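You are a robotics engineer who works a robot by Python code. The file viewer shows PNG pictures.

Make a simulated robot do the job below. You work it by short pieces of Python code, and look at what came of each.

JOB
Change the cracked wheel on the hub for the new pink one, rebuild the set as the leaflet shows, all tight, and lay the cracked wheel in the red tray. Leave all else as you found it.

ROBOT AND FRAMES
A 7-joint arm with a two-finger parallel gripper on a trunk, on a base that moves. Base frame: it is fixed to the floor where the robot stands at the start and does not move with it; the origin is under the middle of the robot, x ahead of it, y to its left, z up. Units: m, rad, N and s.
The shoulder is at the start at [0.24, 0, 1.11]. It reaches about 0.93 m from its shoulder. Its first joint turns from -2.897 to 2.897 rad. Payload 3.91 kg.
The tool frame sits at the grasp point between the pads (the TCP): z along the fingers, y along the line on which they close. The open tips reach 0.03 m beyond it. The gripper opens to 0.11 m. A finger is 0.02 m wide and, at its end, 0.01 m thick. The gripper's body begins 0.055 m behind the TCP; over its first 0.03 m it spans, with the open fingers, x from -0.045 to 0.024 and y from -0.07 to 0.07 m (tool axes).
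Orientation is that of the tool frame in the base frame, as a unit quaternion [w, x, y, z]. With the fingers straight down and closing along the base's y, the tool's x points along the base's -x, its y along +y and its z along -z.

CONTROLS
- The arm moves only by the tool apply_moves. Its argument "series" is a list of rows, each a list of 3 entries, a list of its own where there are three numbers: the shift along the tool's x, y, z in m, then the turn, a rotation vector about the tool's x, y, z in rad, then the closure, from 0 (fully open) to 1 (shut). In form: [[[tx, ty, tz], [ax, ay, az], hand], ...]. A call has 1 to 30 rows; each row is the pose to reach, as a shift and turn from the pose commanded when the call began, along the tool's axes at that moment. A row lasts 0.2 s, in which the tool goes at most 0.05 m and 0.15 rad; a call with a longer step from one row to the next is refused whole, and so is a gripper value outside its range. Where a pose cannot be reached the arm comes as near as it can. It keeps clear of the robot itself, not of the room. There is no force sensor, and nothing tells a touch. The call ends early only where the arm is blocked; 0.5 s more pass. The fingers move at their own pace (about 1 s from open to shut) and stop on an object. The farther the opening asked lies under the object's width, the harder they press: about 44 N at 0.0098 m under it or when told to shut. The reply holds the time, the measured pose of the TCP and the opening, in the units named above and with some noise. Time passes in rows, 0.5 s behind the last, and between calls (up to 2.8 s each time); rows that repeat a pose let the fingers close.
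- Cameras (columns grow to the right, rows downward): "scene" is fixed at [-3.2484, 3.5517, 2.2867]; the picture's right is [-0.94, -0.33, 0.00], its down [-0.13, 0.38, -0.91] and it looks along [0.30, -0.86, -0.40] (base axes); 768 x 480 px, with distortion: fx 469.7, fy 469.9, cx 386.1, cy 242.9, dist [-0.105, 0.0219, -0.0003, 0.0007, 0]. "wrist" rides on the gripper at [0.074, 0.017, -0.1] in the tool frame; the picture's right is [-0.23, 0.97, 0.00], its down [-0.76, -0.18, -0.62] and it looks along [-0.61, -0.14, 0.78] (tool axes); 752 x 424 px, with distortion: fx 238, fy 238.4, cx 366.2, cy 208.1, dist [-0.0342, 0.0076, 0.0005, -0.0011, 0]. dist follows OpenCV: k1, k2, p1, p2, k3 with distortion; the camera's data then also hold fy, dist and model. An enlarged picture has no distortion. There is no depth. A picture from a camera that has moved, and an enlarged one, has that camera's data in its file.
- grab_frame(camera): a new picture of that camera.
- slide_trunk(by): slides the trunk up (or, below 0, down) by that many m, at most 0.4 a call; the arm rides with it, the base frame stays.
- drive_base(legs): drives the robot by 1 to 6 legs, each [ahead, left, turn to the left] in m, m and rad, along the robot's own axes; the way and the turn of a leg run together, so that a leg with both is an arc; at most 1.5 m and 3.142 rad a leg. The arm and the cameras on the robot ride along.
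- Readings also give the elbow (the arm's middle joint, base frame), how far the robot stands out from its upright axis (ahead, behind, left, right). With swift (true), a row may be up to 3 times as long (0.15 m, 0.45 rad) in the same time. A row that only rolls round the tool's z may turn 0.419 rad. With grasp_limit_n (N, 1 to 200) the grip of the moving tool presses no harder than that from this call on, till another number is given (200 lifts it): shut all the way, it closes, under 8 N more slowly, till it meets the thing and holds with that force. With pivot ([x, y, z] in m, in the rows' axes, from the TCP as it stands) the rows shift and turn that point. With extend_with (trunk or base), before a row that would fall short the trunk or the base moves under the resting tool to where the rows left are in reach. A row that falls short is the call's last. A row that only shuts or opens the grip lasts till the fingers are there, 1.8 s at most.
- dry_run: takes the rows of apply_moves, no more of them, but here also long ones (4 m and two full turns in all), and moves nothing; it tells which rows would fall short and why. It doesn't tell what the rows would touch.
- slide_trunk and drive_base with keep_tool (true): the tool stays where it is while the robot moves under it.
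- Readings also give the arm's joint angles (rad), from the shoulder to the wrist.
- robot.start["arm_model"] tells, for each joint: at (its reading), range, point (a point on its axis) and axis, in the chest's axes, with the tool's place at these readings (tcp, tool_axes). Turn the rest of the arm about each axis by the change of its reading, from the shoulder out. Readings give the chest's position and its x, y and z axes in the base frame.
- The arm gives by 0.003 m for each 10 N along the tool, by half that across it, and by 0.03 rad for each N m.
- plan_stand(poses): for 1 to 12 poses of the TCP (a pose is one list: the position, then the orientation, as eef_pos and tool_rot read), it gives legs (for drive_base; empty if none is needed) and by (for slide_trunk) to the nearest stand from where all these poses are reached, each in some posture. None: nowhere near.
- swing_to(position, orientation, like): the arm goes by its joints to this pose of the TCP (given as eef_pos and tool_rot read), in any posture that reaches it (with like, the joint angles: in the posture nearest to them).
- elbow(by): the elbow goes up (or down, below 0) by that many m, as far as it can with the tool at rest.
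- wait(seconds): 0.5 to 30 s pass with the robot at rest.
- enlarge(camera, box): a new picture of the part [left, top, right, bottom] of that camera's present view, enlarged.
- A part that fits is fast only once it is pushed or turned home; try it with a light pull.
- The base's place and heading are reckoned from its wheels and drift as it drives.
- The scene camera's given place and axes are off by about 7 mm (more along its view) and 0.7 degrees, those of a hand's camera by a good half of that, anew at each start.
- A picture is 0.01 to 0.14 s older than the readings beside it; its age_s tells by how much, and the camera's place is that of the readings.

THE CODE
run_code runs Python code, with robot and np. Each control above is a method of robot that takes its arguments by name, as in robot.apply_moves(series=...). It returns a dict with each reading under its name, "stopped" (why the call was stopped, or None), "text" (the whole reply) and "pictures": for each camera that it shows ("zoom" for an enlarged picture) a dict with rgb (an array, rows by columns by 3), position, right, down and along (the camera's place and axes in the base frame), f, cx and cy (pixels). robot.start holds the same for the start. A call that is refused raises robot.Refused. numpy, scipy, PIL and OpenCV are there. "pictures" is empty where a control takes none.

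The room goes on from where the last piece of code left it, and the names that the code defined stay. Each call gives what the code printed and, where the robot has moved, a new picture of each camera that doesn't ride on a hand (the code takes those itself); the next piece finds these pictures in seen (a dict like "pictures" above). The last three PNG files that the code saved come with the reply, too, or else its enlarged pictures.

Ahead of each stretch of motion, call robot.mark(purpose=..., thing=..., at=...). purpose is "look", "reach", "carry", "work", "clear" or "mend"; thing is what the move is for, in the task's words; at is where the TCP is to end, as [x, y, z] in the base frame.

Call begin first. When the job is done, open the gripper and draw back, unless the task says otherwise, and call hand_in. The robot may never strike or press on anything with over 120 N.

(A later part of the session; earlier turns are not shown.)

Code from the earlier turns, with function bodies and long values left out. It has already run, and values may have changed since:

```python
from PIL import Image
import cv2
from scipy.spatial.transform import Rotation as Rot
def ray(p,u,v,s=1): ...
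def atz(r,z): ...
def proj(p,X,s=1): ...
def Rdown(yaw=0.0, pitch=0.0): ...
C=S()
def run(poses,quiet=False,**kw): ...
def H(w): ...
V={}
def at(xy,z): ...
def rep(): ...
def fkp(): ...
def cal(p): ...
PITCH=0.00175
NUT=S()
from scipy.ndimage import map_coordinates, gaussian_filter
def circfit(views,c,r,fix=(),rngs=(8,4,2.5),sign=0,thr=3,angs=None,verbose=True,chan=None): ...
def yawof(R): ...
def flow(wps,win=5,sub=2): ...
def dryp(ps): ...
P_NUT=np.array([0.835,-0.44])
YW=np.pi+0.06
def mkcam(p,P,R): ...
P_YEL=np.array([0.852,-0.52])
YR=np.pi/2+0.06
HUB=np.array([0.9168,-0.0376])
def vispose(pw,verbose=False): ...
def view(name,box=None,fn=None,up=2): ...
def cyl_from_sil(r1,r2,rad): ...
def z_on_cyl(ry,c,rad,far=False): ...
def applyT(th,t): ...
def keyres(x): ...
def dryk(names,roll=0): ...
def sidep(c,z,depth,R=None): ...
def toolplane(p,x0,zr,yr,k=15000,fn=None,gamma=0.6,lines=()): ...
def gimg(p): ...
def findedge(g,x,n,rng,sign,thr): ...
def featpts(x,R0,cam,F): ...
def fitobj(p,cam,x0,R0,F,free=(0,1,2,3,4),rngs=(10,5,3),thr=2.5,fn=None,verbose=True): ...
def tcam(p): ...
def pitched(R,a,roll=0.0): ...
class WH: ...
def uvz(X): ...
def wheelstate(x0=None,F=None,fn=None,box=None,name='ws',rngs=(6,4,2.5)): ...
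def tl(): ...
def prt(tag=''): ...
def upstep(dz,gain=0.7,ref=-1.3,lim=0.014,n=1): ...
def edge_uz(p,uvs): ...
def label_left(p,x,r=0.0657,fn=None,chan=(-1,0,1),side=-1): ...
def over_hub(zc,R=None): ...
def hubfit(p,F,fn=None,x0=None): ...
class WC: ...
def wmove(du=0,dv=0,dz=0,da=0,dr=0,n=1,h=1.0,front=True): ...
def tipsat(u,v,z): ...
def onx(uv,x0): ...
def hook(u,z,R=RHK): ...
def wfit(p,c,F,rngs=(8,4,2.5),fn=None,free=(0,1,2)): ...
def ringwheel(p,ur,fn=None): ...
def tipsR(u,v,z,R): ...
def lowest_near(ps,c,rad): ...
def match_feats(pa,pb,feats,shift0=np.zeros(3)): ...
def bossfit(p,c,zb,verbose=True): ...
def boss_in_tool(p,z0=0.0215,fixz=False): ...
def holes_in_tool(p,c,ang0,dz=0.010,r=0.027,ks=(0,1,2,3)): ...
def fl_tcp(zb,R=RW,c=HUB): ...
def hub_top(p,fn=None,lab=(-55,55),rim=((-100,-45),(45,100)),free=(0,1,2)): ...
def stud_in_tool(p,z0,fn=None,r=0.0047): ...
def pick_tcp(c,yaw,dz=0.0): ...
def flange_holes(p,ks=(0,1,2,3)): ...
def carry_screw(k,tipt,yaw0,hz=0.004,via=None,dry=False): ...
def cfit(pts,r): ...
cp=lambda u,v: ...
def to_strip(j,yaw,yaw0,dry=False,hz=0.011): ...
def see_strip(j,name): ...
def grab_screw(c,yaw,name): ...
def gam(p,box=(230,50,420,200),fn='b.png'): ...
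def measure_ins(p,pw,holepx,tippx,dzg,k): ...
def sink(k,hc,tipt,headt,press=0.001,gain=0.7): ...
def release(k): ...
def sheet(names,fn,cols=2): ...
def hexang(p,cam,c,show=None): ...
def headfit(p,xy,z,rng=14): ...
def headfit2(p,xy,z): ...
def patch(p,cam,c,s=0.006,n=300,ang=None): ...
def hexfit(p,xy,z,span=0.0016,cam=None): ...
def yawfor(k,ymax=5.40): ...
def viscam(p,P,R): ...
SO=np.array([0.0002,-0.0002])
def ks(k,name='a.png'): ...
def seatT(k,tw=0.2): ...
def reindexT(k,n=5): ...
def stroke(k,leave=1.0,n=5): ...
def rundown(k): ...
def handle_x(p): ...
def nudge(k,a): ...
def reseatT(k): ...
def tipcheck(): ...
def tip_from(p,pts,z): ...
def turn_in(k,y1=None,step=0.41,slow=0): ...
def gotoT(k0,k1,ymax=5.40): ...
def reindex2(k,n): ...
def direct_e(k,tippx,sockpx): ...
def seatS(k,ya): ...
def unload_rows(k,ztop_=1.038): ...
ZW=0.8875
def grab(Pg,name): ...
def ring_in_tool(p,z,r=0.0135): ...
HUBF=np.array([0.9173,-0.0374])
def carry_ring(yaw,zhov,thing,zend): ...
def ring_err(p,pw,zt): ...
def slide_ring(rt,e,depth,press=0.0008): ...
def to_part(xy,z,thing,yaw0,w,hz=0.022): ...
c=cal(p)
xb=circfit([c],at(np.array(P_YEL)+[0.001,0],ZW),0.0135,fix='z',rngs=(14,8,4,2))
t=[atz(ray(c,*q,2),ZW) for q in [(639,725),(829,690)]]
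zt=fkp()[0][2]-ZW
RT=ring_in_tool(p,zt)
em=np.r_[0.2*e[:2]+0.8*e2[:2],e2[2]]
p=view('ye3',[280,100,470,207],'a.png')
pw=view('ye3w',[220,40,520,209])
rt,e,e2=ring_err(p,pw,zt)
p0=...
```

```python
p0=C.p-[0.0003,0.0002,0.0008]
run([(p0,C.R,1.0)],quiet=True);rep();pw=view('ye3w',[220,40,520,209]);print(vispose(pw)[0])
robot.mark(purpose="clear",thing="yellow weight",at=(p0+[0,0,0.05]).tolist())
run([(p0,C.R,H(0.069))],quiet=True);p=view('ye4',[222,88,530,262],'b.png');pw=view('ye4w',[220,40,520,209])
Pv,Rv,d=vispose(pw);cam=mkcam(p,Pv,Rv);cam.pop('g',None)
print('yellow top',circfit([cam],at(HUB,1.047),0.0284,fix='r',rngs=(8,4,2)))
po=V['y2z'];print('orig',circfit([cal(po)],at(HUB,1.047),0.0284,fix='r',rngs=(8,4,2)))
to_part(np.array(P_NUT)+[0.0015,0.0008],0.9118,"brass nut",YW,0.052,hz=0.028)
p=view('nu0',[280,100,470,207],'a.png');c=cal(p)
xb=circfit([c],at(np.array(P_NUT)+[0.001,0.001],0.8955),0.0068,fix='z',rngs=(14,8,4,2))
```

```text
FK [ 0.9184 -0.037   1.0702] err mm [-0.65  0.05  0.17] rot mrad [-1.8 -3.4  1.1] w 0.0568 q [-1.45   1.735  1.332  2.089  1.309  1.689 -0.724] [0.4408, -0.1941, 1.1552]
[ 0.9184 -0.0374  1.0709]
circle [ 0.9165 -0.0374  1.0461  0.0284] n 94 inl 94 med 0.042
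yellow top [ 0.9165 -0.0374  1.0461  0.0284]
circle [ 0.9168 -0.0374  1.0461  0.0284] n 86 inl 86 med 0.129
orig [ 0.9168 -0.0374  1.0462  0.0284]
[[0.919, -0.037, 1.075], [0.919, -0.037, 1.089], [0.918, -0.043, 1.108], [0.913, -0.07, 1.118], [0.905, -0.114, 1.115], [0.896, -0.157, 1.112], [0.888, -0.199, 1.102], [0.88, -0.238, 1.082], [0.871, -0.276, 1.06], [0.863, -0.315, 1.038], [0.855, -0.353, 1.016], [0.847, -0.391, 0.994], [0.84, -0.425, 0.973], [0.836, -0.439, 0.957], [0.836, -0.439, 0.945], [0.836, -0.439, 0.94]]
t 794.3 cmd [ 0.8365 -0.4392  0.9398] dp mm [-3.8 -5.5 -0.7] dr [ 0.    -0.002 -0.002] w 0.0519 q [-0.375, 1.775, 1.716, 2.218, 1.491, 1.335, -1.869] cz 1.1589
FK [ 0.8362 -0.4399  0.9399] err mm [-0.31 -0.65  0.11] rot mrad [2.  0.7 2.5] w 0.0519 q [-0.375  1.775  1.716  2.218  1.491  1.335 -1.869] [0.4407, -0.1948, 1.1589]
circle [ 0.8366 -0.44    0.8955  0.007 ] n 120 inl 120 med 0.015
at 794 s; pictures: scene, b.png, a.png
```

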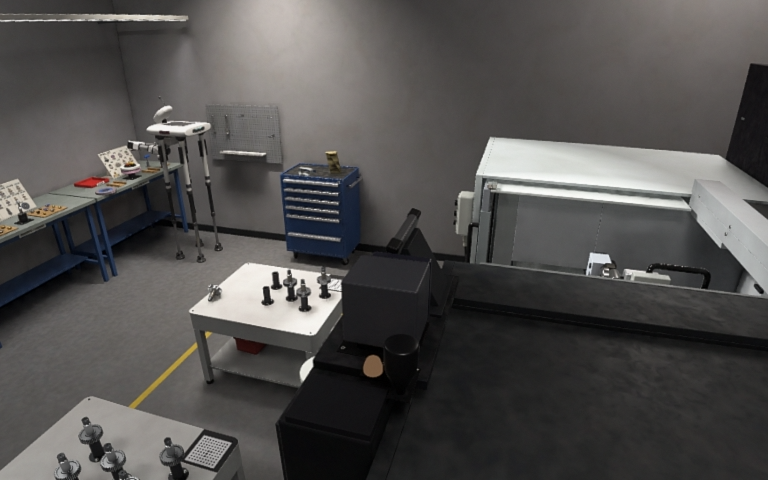

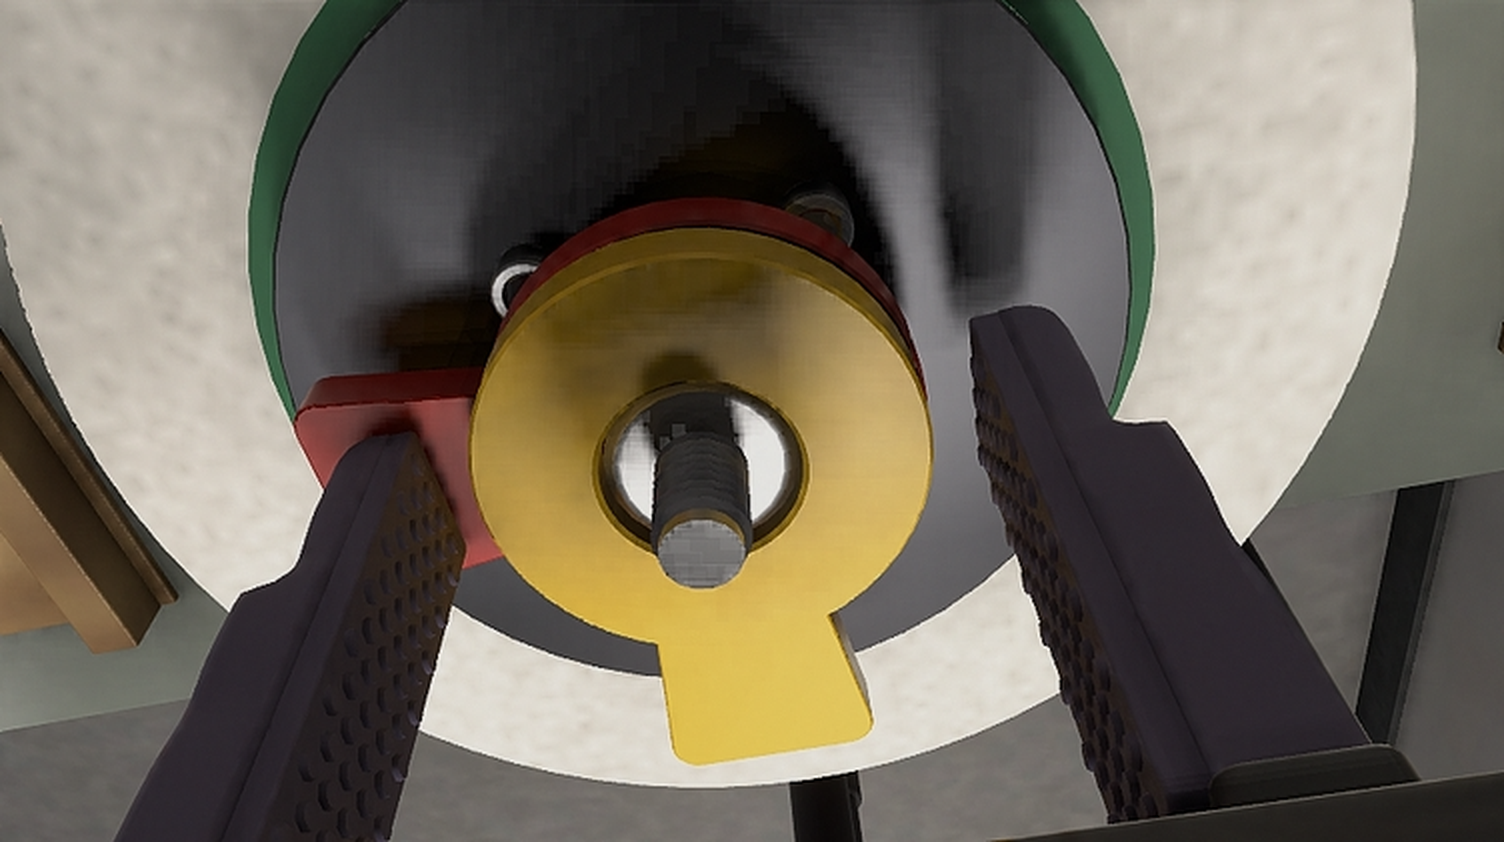

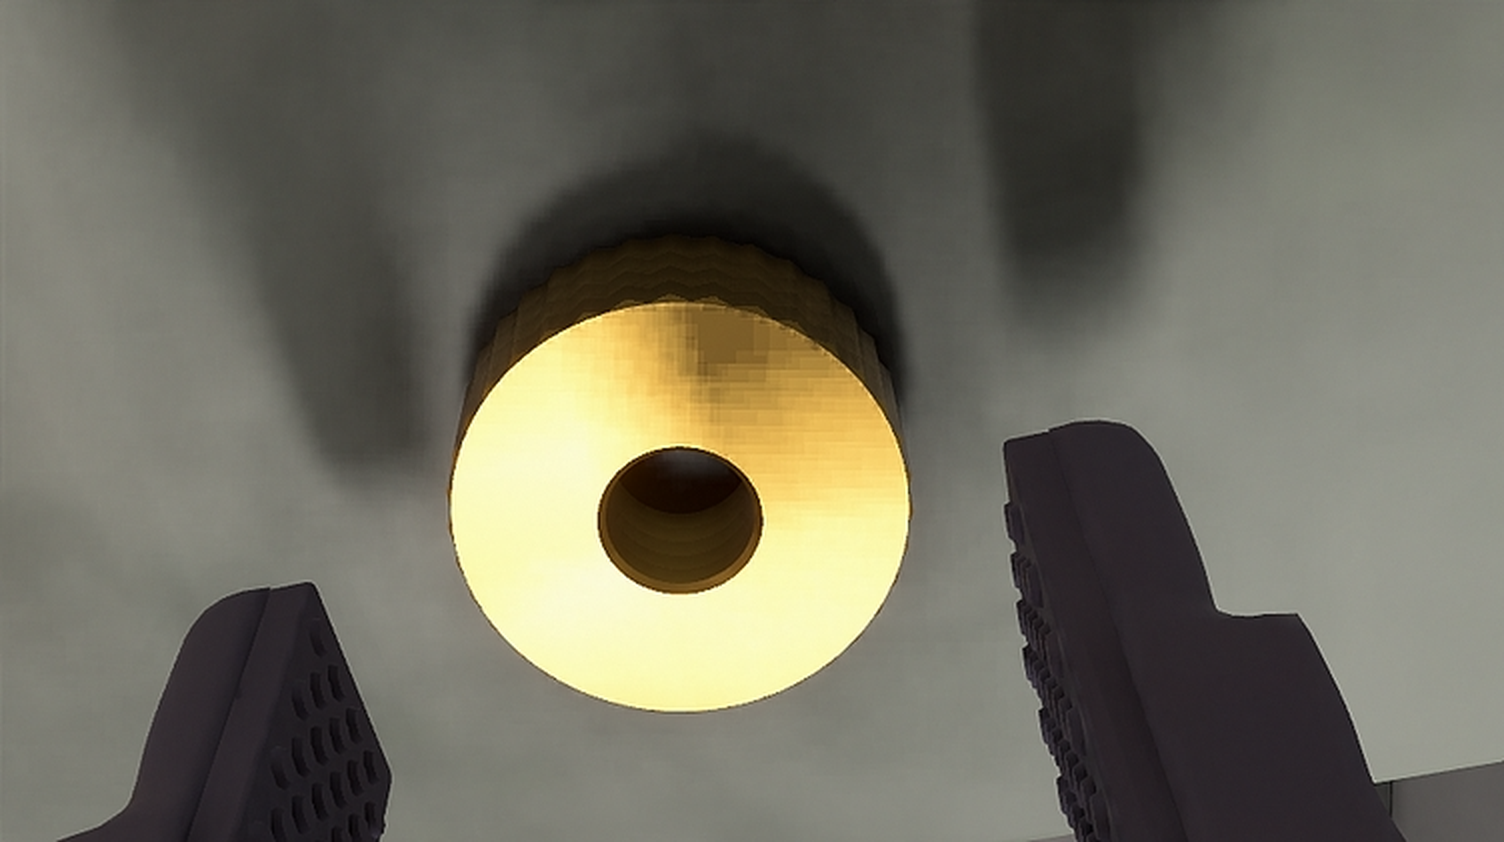

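```python
xo=circfit([c],xb[:3],0.0195,fix='z',rngs=(8,4,2))
p=grab(np.array([0.8372,-0.4400,0.9120]),'nu1')
ZN=fkp()[0][2]-0.8955;NT=ring_in_tool(p,ZN,0.007);print(NT*1000)
assert 0.038<C.r['gripper_width']<0.040 and np.linalg.norm(NT[:2])<0.002
YN=5.30;R=Rdown(YN);P=at(HUBF+[0.0008,0],1.1005)-R@np.r_[NT[:2],0];p0=C.p.copy();d=YN-YW
robot.mark(purpose="carry",thing="brass nut",at=at(P,1.087).tolist())
ps=flow([(p0+[0,0,0.04],None,None,0.02),(np.array([0.88,-0.22,1.115]),Rdown(YW+0.6*d),None,0.047),(at(P,1.128),R,None,0.04),(P+[0,0,0.008],None,None,0.014),(P,None,None,0.006)],win=4)
dryp(ps);print([q[0].round(3).tolist() for q in ps]);run(ps);rep()
p=view('nu2',[280,100,470,207],'a.png');pw=view('nu2w',[220,40,520,209],'b.png')
def nut_err(p,pw):
    nt=ring_in_tool(p,ZN,0.007);Pv,Rv,d=vispose(pw);e=Pv+Rv@(nt+[0,0,0.016])-at(HUB[:2]+SO,1.0627)
    print('nut',(nt*1000).round(2),'e',(e*1000).round(2),'TCP vis z',Pv[2].round(4),'cmd',C.p[2].round(4),'rot',(Rot.from_matrix(Rv@C.R.T).as_rotvec()*1000).round(1));return nt,e,Pv,Rv
nt,e,Pv,Rv=nut_err(p,pw)
```

```text
circle [ 0.8366 -0.44    0.8955  0.0192] n 120 inl 120 med 0.016
FK [ 0.8374 -0.4395  0.9122] err mm [0.02 0.18 0.17] rot mrad [ 1.9 -0.6  3. ] w 0.0388 q [-0.361  1.742  1.782  2.21   1.557  1.302 -1.88 ] [0.4407, -0.1948, 1.1589]
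circle [-0.0006  0.0001  0.0167  0.007 ] n 120 inl 120 med 0.035
[-0.5472  0.1003 16.6739]
every row is in reach
[[0.837, -0.44, 0.915], [0.837, -0.44, 0.927], [0.838, -0.437, 0.947], [0.841, -0.421, 0.966], [0.846, -0.397, 0.984], [0.85, -0.373, 1.002], [0.855, -0.348, 1.02], [0.86, -0.324, 1.038], [0.865, -0.299, 1.056], [0.869, -0.275, 1.074], [0.874, -0.251, 1.092], [0.879, -0.225, 1.108], [0.885, -0.197, 1.117], [0.891, -0.167, 1.119], [0.897, -0.136, 1.121], [0.904, -0.106, 1.123], [0.91, -0.075, 1.125], [0.915, -0.048, 1.126], [0.918, -0.037, 1.118], [0.918, -0.037, 1.108], [0.918, -0.037, 1.102], [0.918, -0.037, 1.1]]
t 801.0 cmd [ 0.9177 -0.037   1.1005] dp mm [-1.9 -4.5  0.1] dr [ 0.004  0.003 -0.007] w 0.0388 q [-1.491, 1.944, 1.372, 2.059, 1.152, 1.566, -2.752] cz 1.155
FK [ 0.9167 -0.0362  1.0991] err mm [-1.03  0.8  -1.42] rot mrad [3.6 2.3 1.7] w 0.0388 q [-1.491  1.944  1.372  2.059  1.152  1.566 -2.752] [0.4416, -0.1956, 1.155]
circle [-0.0006  0.0001  0.0167  0.007 ] n 95 inl 95 med 0.02
nut [-0.56  0.1  16.67] e [-0.7   0.78  4.72] TCP vis z 1.1001 cmd 1.1005 rot [3.6 2.3 1.7]
at 801 s; pictures: scene, c.png, a.png, b.png
```

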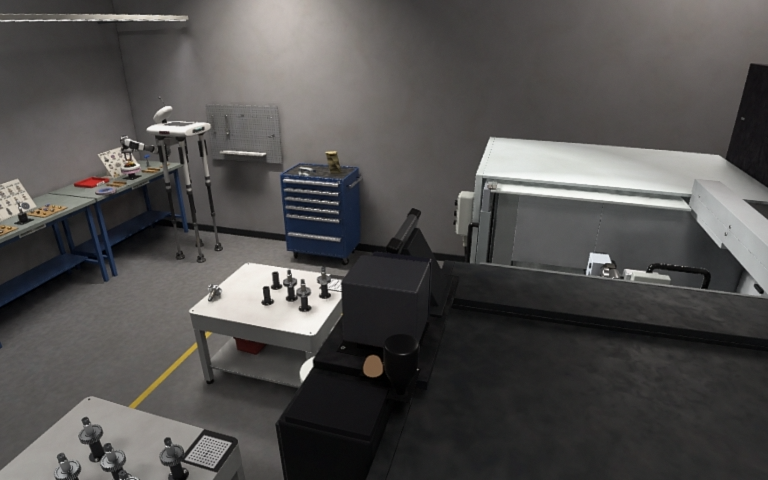

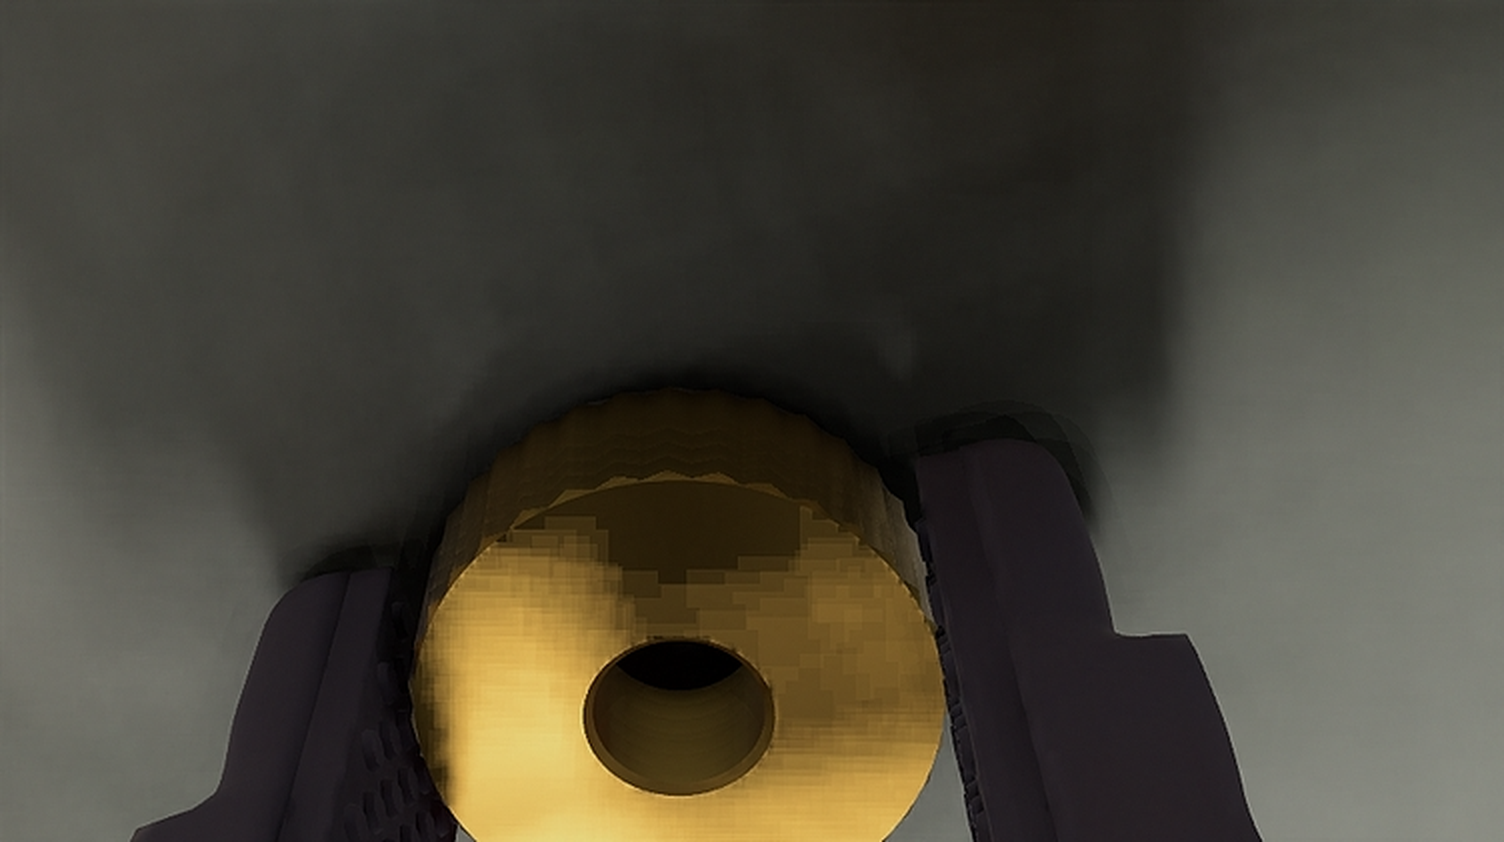

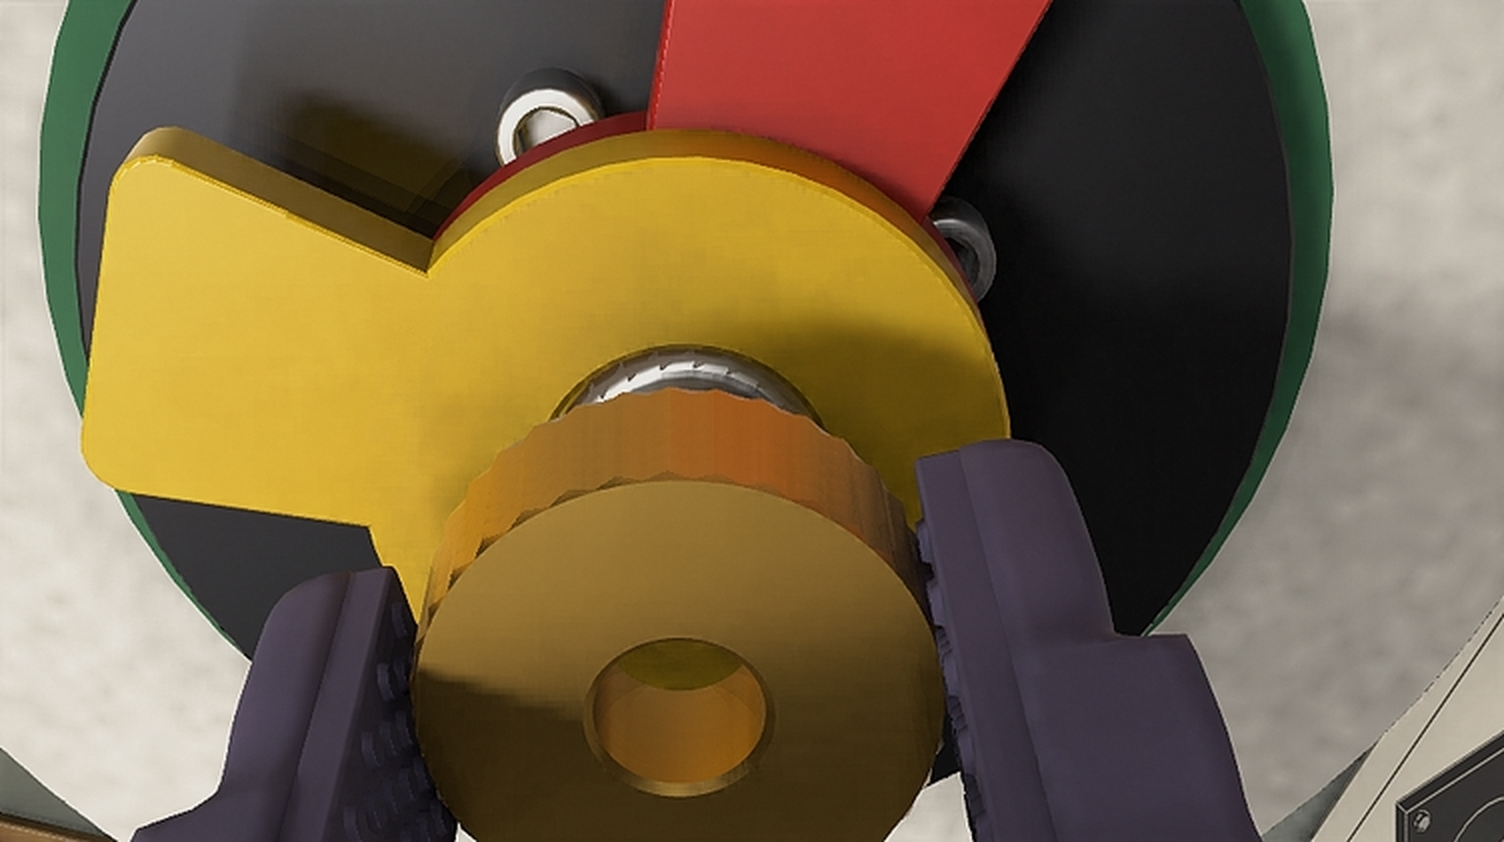

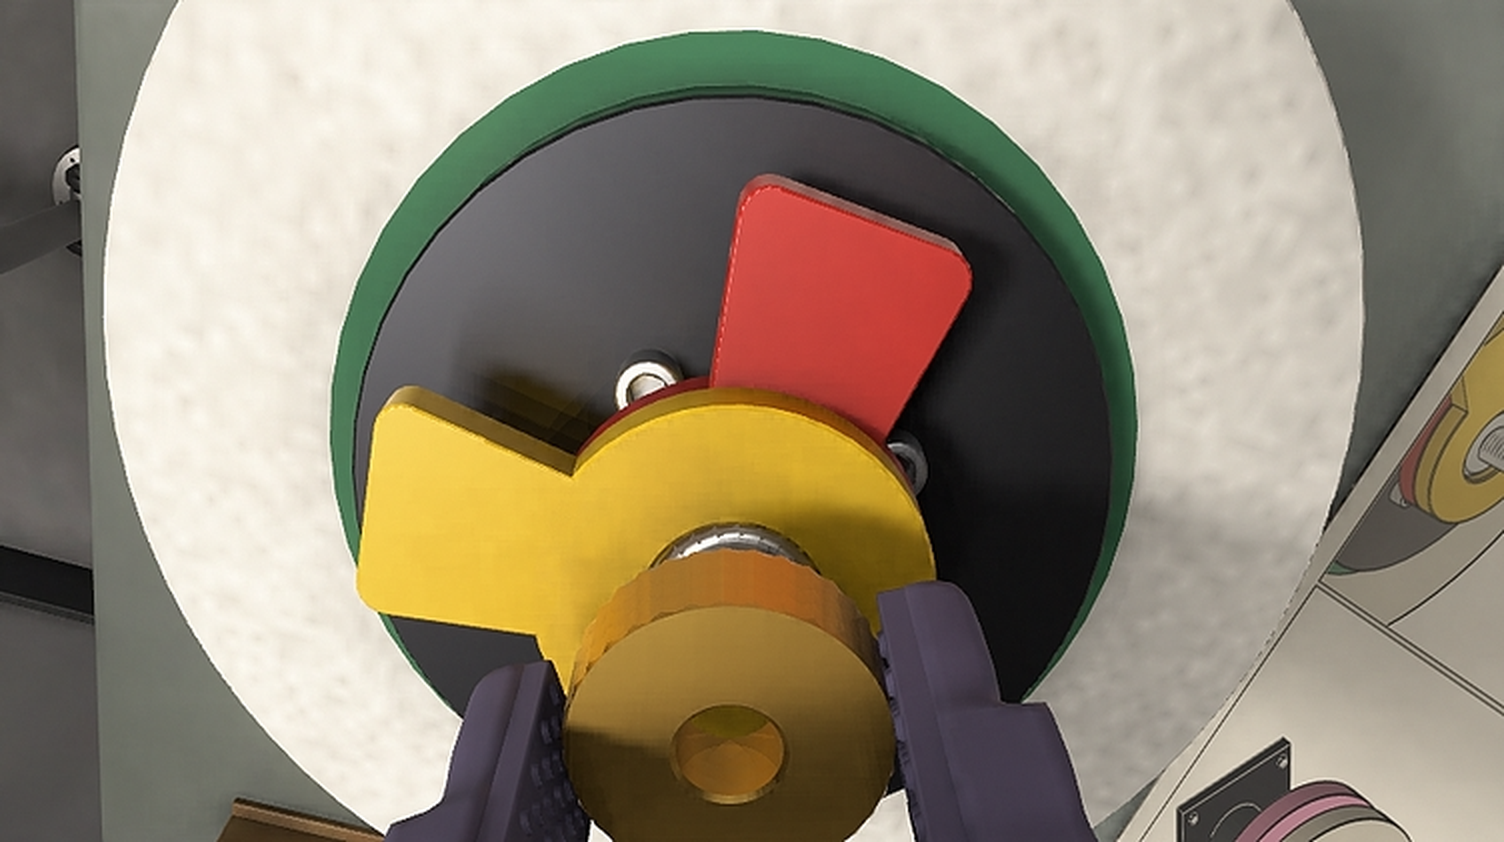

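```python
def tabs(pw,Pv,Rv):
    cam=mkcam(pw,Pv,Rv);out=[]
    im=pw['rgb'].astype(float)
    for z,test in ((1.038,lambda c:(c[:,0]>1.8*c[:,1])&(c[:,0]>60)),(1.046,lambda c:(c[:,0]>1.7*c[:,2])&(c[:,1]>0.62*c[:,0])&(c[:,0]>60))):
        a=np.radians(np.arange(0,360,0.25));uv=proj(cam,np.c_[HUB[0]+0.043*np.cos(a),HUB[1]+0.043*np.sin(a),z+0*a])
        col=np.stack([map_coordinates(im[...,k],[uv[:,1],uv[:,0]],order=1) for k in range(3)],1);m=test(col)
        out.append((round(float(np.degrees(np.angle(np.exp(1j*a[m]).sum()))%360),1),float(m.sum()*0.25)))
    return out
print(tabs(pw,Pv,Rv))
for n in ['n5z','n6z','n7z']:
    po=V[n];Po,Ro,_=vispose(po);nto=ring_in_tool(po,0.0168,0.007);print(n,((Po+Ro@(nto+[0,0,0.016])-at(HUB[:2]+SO,1.0627))*1000).round(2),Po[2].round(4),tabs(po,Po,Ro))
```

```text
[(92.2, 39.75), (220.7, 73.25)]
circle [ 0.0036 -0.0007  0.0168  0.007 ] n 54 inl 43 med 0.148
n5z [ -2.48   3.42 -15.57] 1.0799 [(78.0, 6.25), (179.0, 43.25)]
circle [0.0022 0.0003 0.0168 0.007 ] n 96 inl 93 med 0.147
n6z [ -1.17   3.3  -13.02] 1.0825 [(78.2, 5.75), (179.5, 43.25)]
circle [0.0018 0.0003 0.0168 0.007 ] n 95 inl 95 med 0.106
n7z [-0.47  3.34 -6.39] 1.0891 [(75.4, 2.0), (179.8, 43.25)]
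at 801 s; pictures: none, as the robot has not moved
```

```python
b=C.p+C.R@nt;xy=b[:2]-e[:2];z0=b[2]-e[2];R0=C.R;ps=[]
for dz,a in [(0.002,0),(0.0003,0),(-0.0012,0.04),(-0.0028,-0.03),(-0.0045,0.02)]:
    R=Rot.from_rotvec([0,0,a]).as_matrix()@R0;ps.append((at(xy,z0+dz)-R@nt,R,1.0))
run(ps,quiet=True);rep();NY=YN+0.02
p=view('nu3',[280,100,470,207],'a.png');pw=view('nu3w',[220,40,520,209]);nt2,e,Pv,Rv=nut_err(p,pw)
```

```text
FK [ 0.9167 -0.0375  1.0905] err mm [-1.71  0.29 -0.81] rot mrad [-4.3 -0.1  1.6] w 0.0388 q [-1.492  1.937  1.389  2.07   1.161  1.545 -2.775] [0.4416, -0.1955, 1.155]
circle [-0.0006  0.0001  0.0167  0.007 ] n 95 inl 95 med 0.021
nut [-0.57  0.1  16.67] e [-0.31  0.17 -4.5 ] TCP vis z 1.0909 cmd 1.0913 rot [-4.3 -0.1  1.6]
at 803 s; pictures: scene, a.png
```

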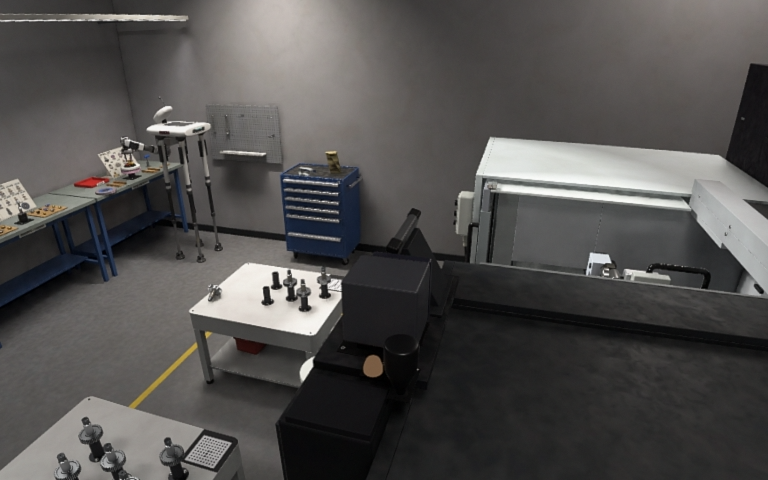

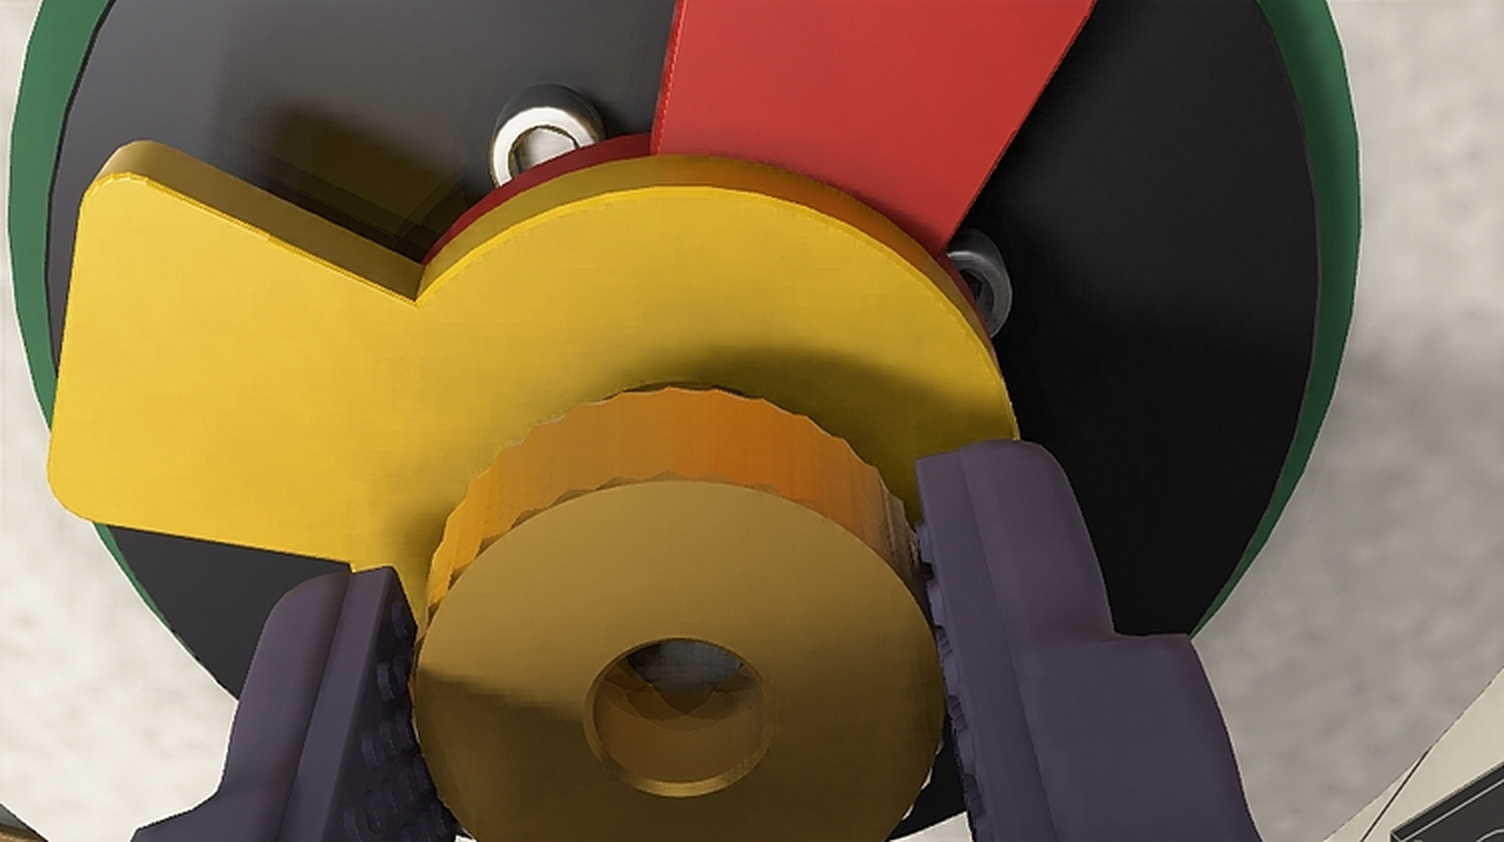

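```python
NXY=xy.copy()+[0.0002,-0.0001]
def nutpose(z,yaw,h=1.0,xy=None):
    R=Rdown(yaw);xy=NXY if xy is None else xy
    return (at(xy,z)-R@np.r_[nt[:2],0],R,h)
run([nutpose(z,y) for z,y in [(1.089,5.36),(1.087,5.33),(1.0856,5.38),(1.0850,5.40)]],quiet=True);NY=5.40
def ns(fn='a.png'):
    p=view('nu',[280,100,470,207]);pw=view('nuw',[220,40,520,209],fn);r=nut_err(p,pw);print('   tabs',tabs(pw,r[2],r[3]),'w',C.r['gripper_width'],'q7',C.q[6]);return r
nt2,e,Pv,Rv=ns()
```

```text
circle [-0.0003  0.0001  0.0167  0.007 ] n 103 inl 103 med 0.036
nut [-0.34  0.15 16.67] e [ -0.06   0.8  -10.15] TCP vis z 1.0852 cmd 1.085 rot [  4.7  -1.8 -10.2]
   tabs [(92.8, 39.75), (182.0, 43.25)] w 0.0388 q7 -2.847
at 804 s; pictures: scene, a.png
```

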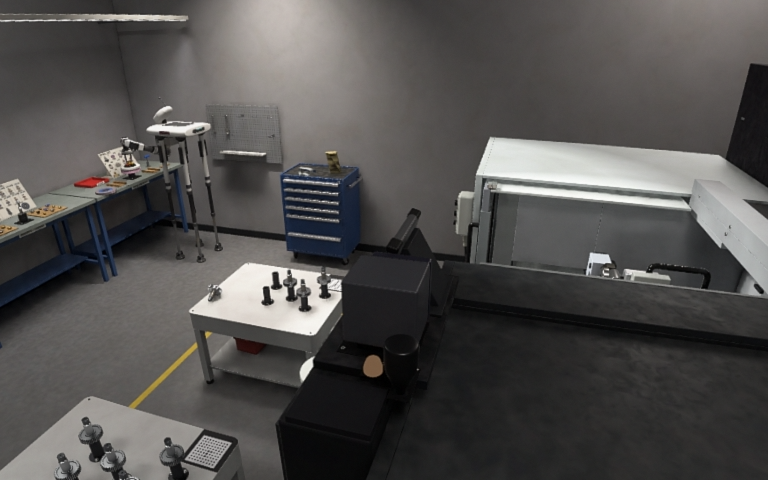

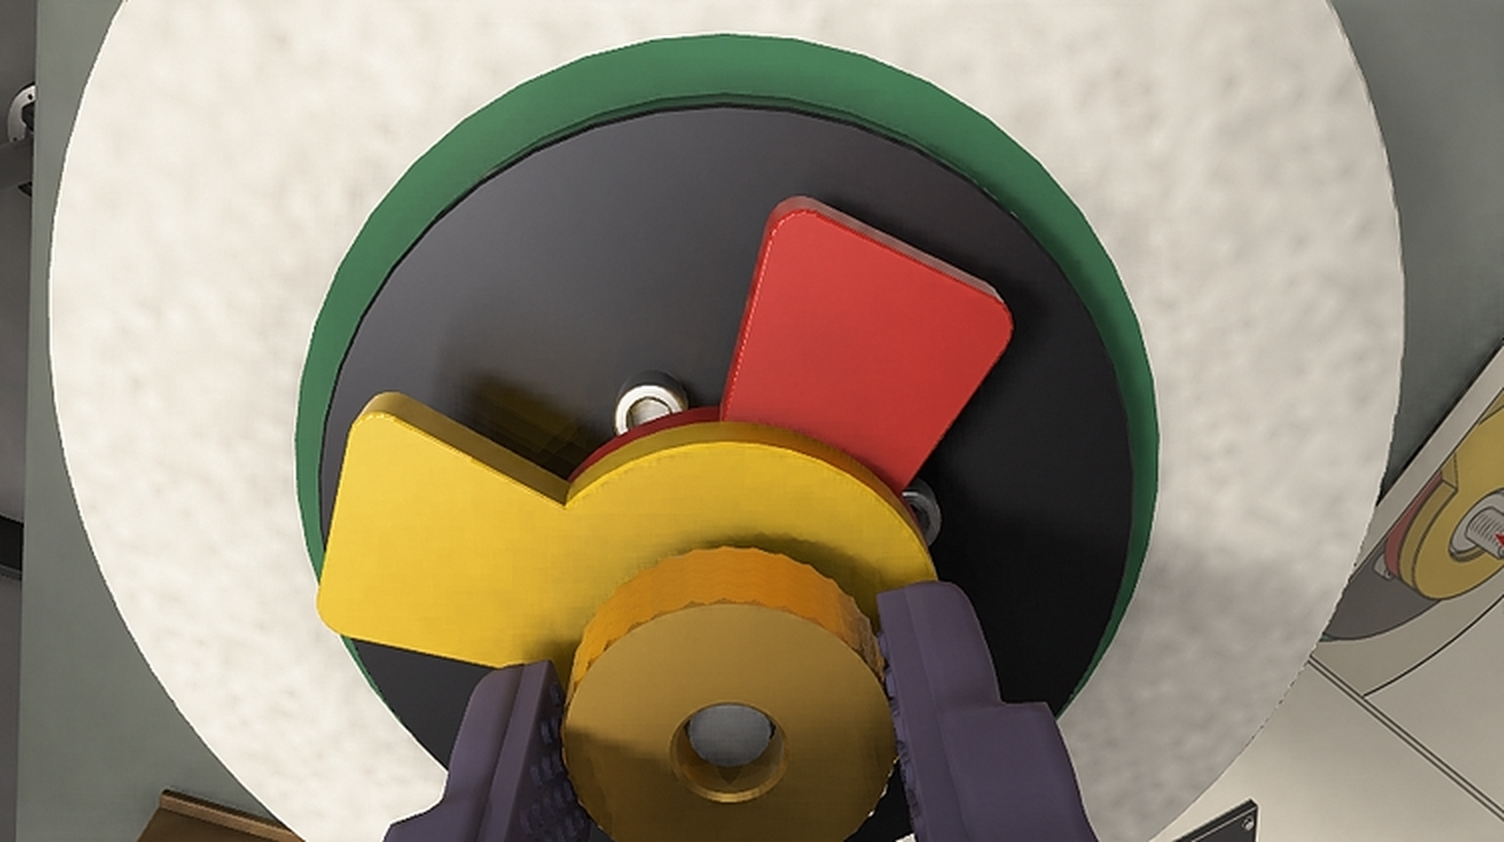

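```python
NUT.z=1.0852;NUT.in_=0.0
robot.mark(purpose="work",thing="brass nut",at=at(HUBF,1.0785).tolist())
def nutrows(y0,y1,z0,z1,h,step=0.404):
    n=max(1,int(np.ceil(abs(y1-y0)/step-1e-9)))
    return [nutpose(z0+(z1-z0)*i/n,y0+(y1-y0)*i/n,h) for i in range(1,n+1)]
a=5.40+0.42
run(nutrows(5.40,5.25,1.0848,1.0847,1.0)+nutrows(5.25,-0.42,1.0847,1.0847-a/2/np.pi*PITCH,1.0,0.41),quiet=True);NY=-0.42;NUT.in_+=a
nt2,e,Pv,Rv=ns();print('expected',NUT.z-NUT.in_/2/np.pi*PITCH)
```

```text
circle [-0.0002  0.0001  0.0167  0.007 ] n 97 inl 96 med 0.044
nut [-0.24  0.14 16.67] e [ -0.33   0.73 -11.83] TCP vis z 1.0835 cmd 1.0831 rot [ 2.4 -0.3 -0.2]
   tabs [(93.1, 42.5), (181.9, 41.5)] w 0.0388 q7 2.88
expected 1.083579006904609
at 807 s; pictures: scene, a.png
```

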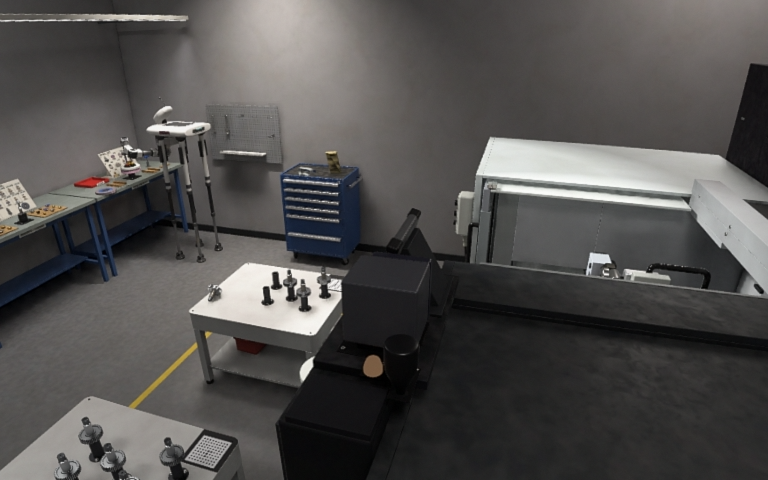

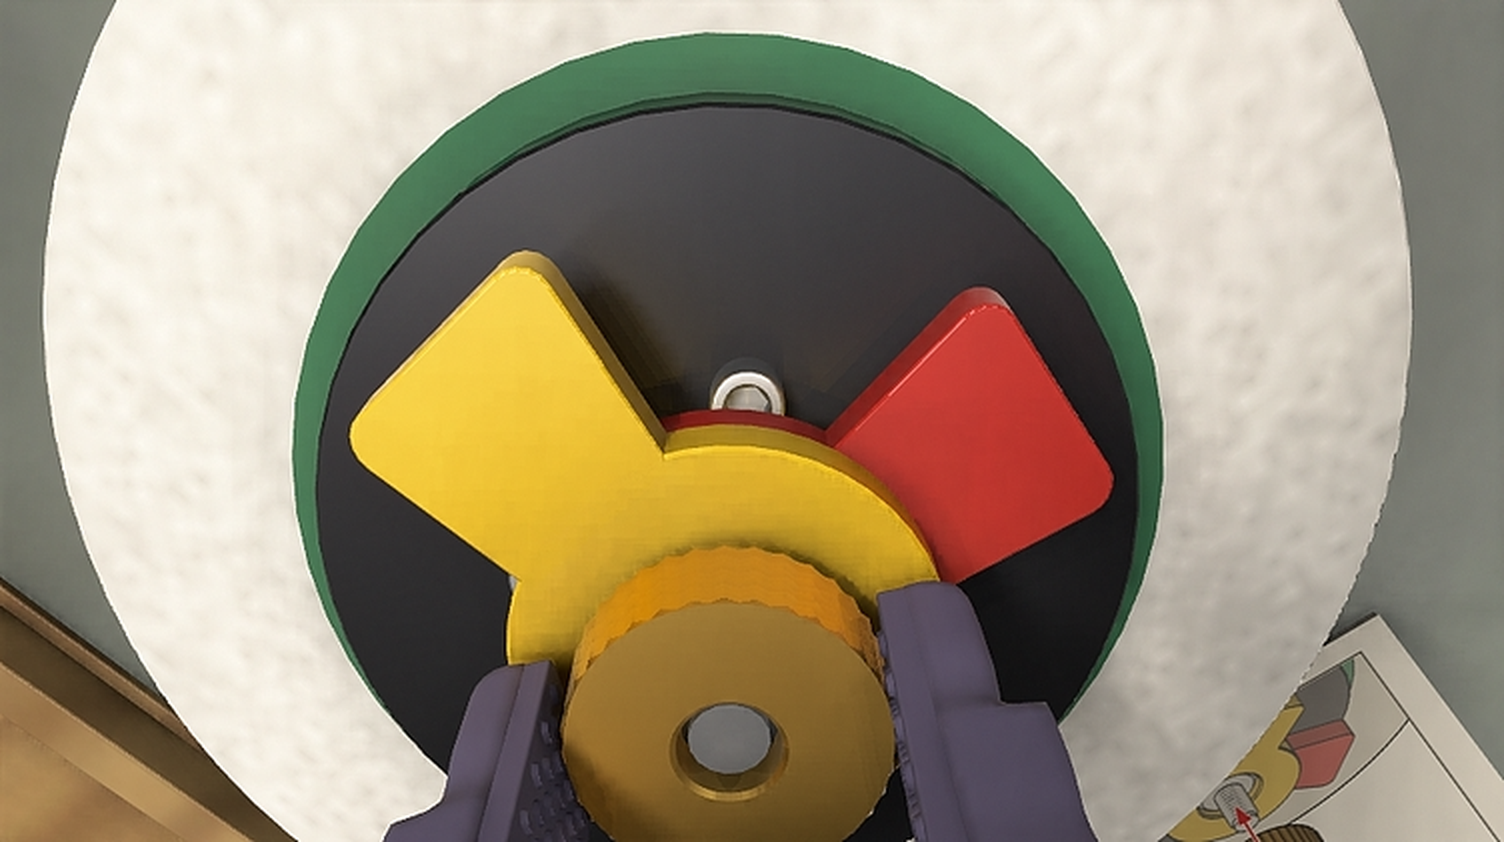

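```python
def nut_top(zg,fn='a.png'):
    p=view('nu',[300,130,440,230]);pw=view('nuw',[220,40,520,209],fn);Pv,Rv,d=vispose(pw);cam=mkcam(p,Pv,Rv);cam.pop('g',None)
    x=circfit([cam],at(HUB[:2]+SO,zg),0.007,fix='zr',rngs=(14,6,3),verbose=False)[:3]
    o=cam['position'];dv=x-o;t=((HUB[:2]+SO-o[:2])@dv[:2])/(dv[:2]@dv[:2]);top=o+t*dv
    NUT.lag=Rot.from_matrix(Rv@C.R.T).as_rotvec()[2]
    print('turned %.2f nut top %.4f (exp %.4f) side %.2f TCP vis %s cmd z %.4f lag %.1f w %s tabs %s q7 %s'%(NUT.in_,top[2],zg,np.linalg.norm(top[:2]-HUB[:2]-SO)*1000,Pv.round(4),C.p[2],NUT.lag*1000,C.r['gripper_width'],tabs(pw,Pv,Rv),C.q[6]));return top[2]
NUT.top0=1.0852-ZN
zexp=lambda:NUT.top0-NUT.in_/2/np.pi*PITCH
nut_top(zexp())
nt=np.zeros(3);NXY=np.array([0.9181,-0.0377])
def nut_in(a,y0=5.40,zg=1.0832,slow=0.0):
    global NY
    ps=[(C.p.copy(),C.R.copy(),H(0.05))]
    ps+=nutrows(NY,NY+0.15,C.p[2],C.p[2],H(0.05))+nutrows(NY+0.15,y0,C.p[2],zg,H(0.05),0.41)
    ps+=[nutpose(zg,y0,1.0)]
    dz=lambda x:zg-x/2/np.pi*PITCH
    ps2=nutrows(y0,y0-(a-slow),zg,dz(a-slow),1.0,0.41)
    if slow: ps2+=nutrows(y0-(a-slow),y0-a,dz(a-slow),dz(a),1.0,0.2)
    run(ps+ps2,quiet=True);NY=y0-a;NUT.in_+=a
    return nut_top(zexp())
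nut_in(5.82,zg=1.0835)
nut_in(5.82,zg=1.0825)
```

```text
turned 5.82 nut top 1.0658 (exp 1.0669) side 0.36 TCP vis [ 0.9164 -0.0372  1.0835] cmd z 1.0831 lag -0.2 w 0.0388 tabs [(93.1, 42.5), (181.9, 41.5)] q7 2.88
turned 11.64 nut top 1.0664 (exp 1.0653) side 0.37 TCP vis [ 0.9168 -0.0374  1.0823] cmd z 1.0819 lag 6.0 w 0.0389 tabs [(93.5, 42.25), (182.4, 41.5)] q7 2.883
turned 17.46 nut top 1.0605 (exp 1.0637) side 0.53 TCP vis [ 0.9161 -0.037   1.0801] cmd z 1.0809 lag 4.5 w 0.039 tabs [(93.4, 42.5), (182.0, 41.25)] q7 2.88
at 824 s; pictures: scene, a.png
```

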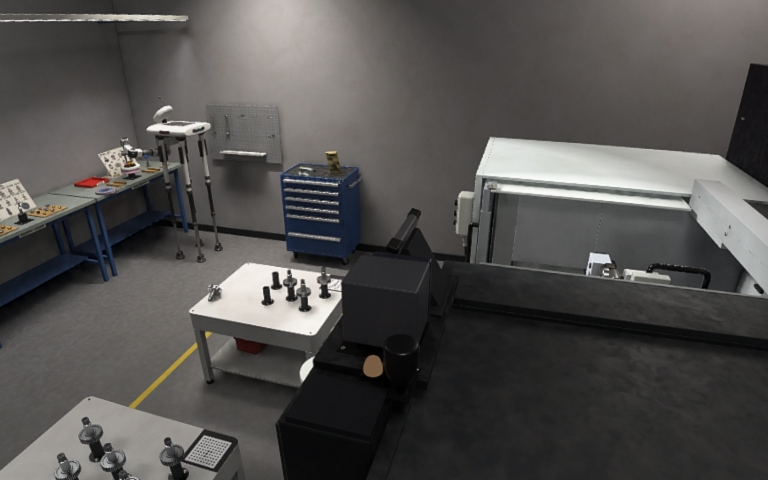

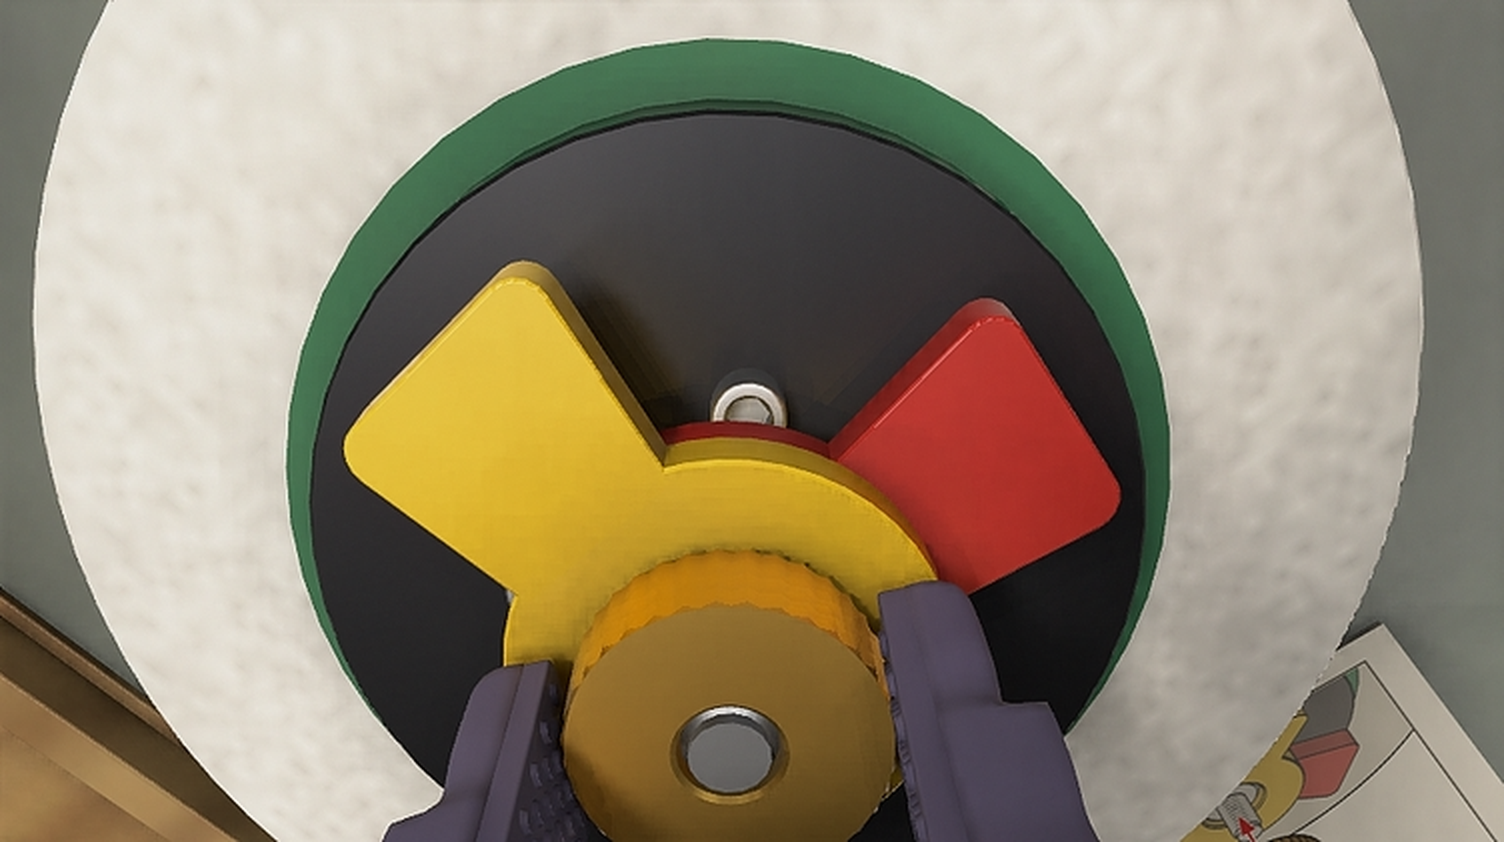

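```python
def crop_tool(p,z=0.017,s=0.011,n=700):
    cam=tcam(p);u=np.linspace(-s,s,n);X=np.stack(np.meshgrid(u,-u),-1).reshape(-1,2);uv=proj(cam,np.c_[X[:,1],X[:,0],np.full(len(X),z)])
    return cv2.remap(np.ascontiguousarray(p['rgb']),uv[:,0].reshape(n,n).astype(np.float32),uv[:,1].reshape(n,n).astype(np.float32),cv2.INTER_CUBIC)
pz=view('nuz',[335,165,405,215])
Image.fromarray(np.hstack([crop_tool(V['n3z']),crop_tool(pz)])).save('a.png')
```

```text
at 824 s; pictures: a.png
```

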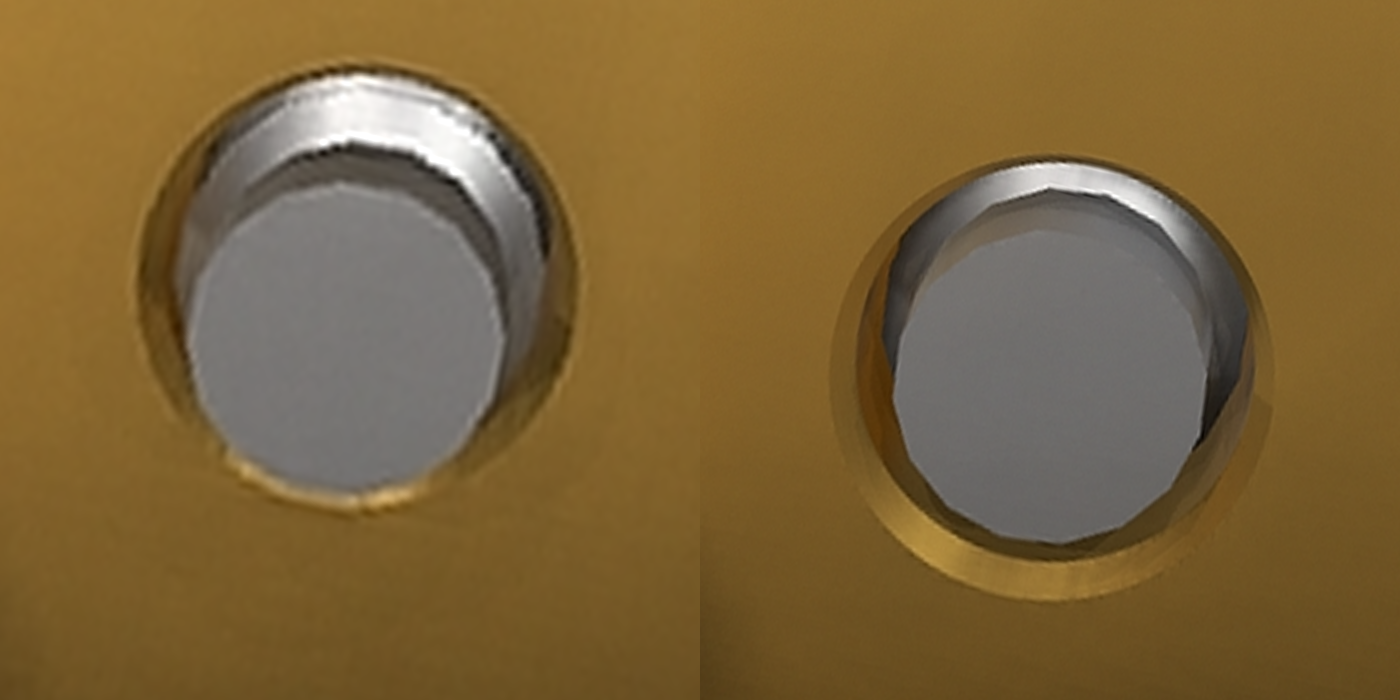

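```python
nut_in(5.82,zg=1.0822)
nut_in(1.85,y0=4.0,zg=1.0812,slow=0.6)
pz=view('nuz',[335,165,405,215])
Image.fromarray(np.hstack([crop_tool(V['n3z']),crop_tool(pz)])).save('b.png')
```

```text
turned 23.28 nut top 1.0609 (exp 1.0620) side 0.34 TCP vis [ 0.9164 -0.0371  1.0802] cmd z 1.0806 lag 0.2 w 0.0391 tabs [(93.1, 42.5), (181.9, 41.5)] q7 2.875
turned 25.13 nut top 1.0605 (exp 1.0615) side 0.08 TCP vis [ 0.9166 -0.037   1.0807] cmd z 1.0807 lag 1.2 w 0.0388 tabs [(0.0, 0.0), (199.4, 16.0)] q7 0.33
at 839 s; pictures: scene, a.png, b.png
```

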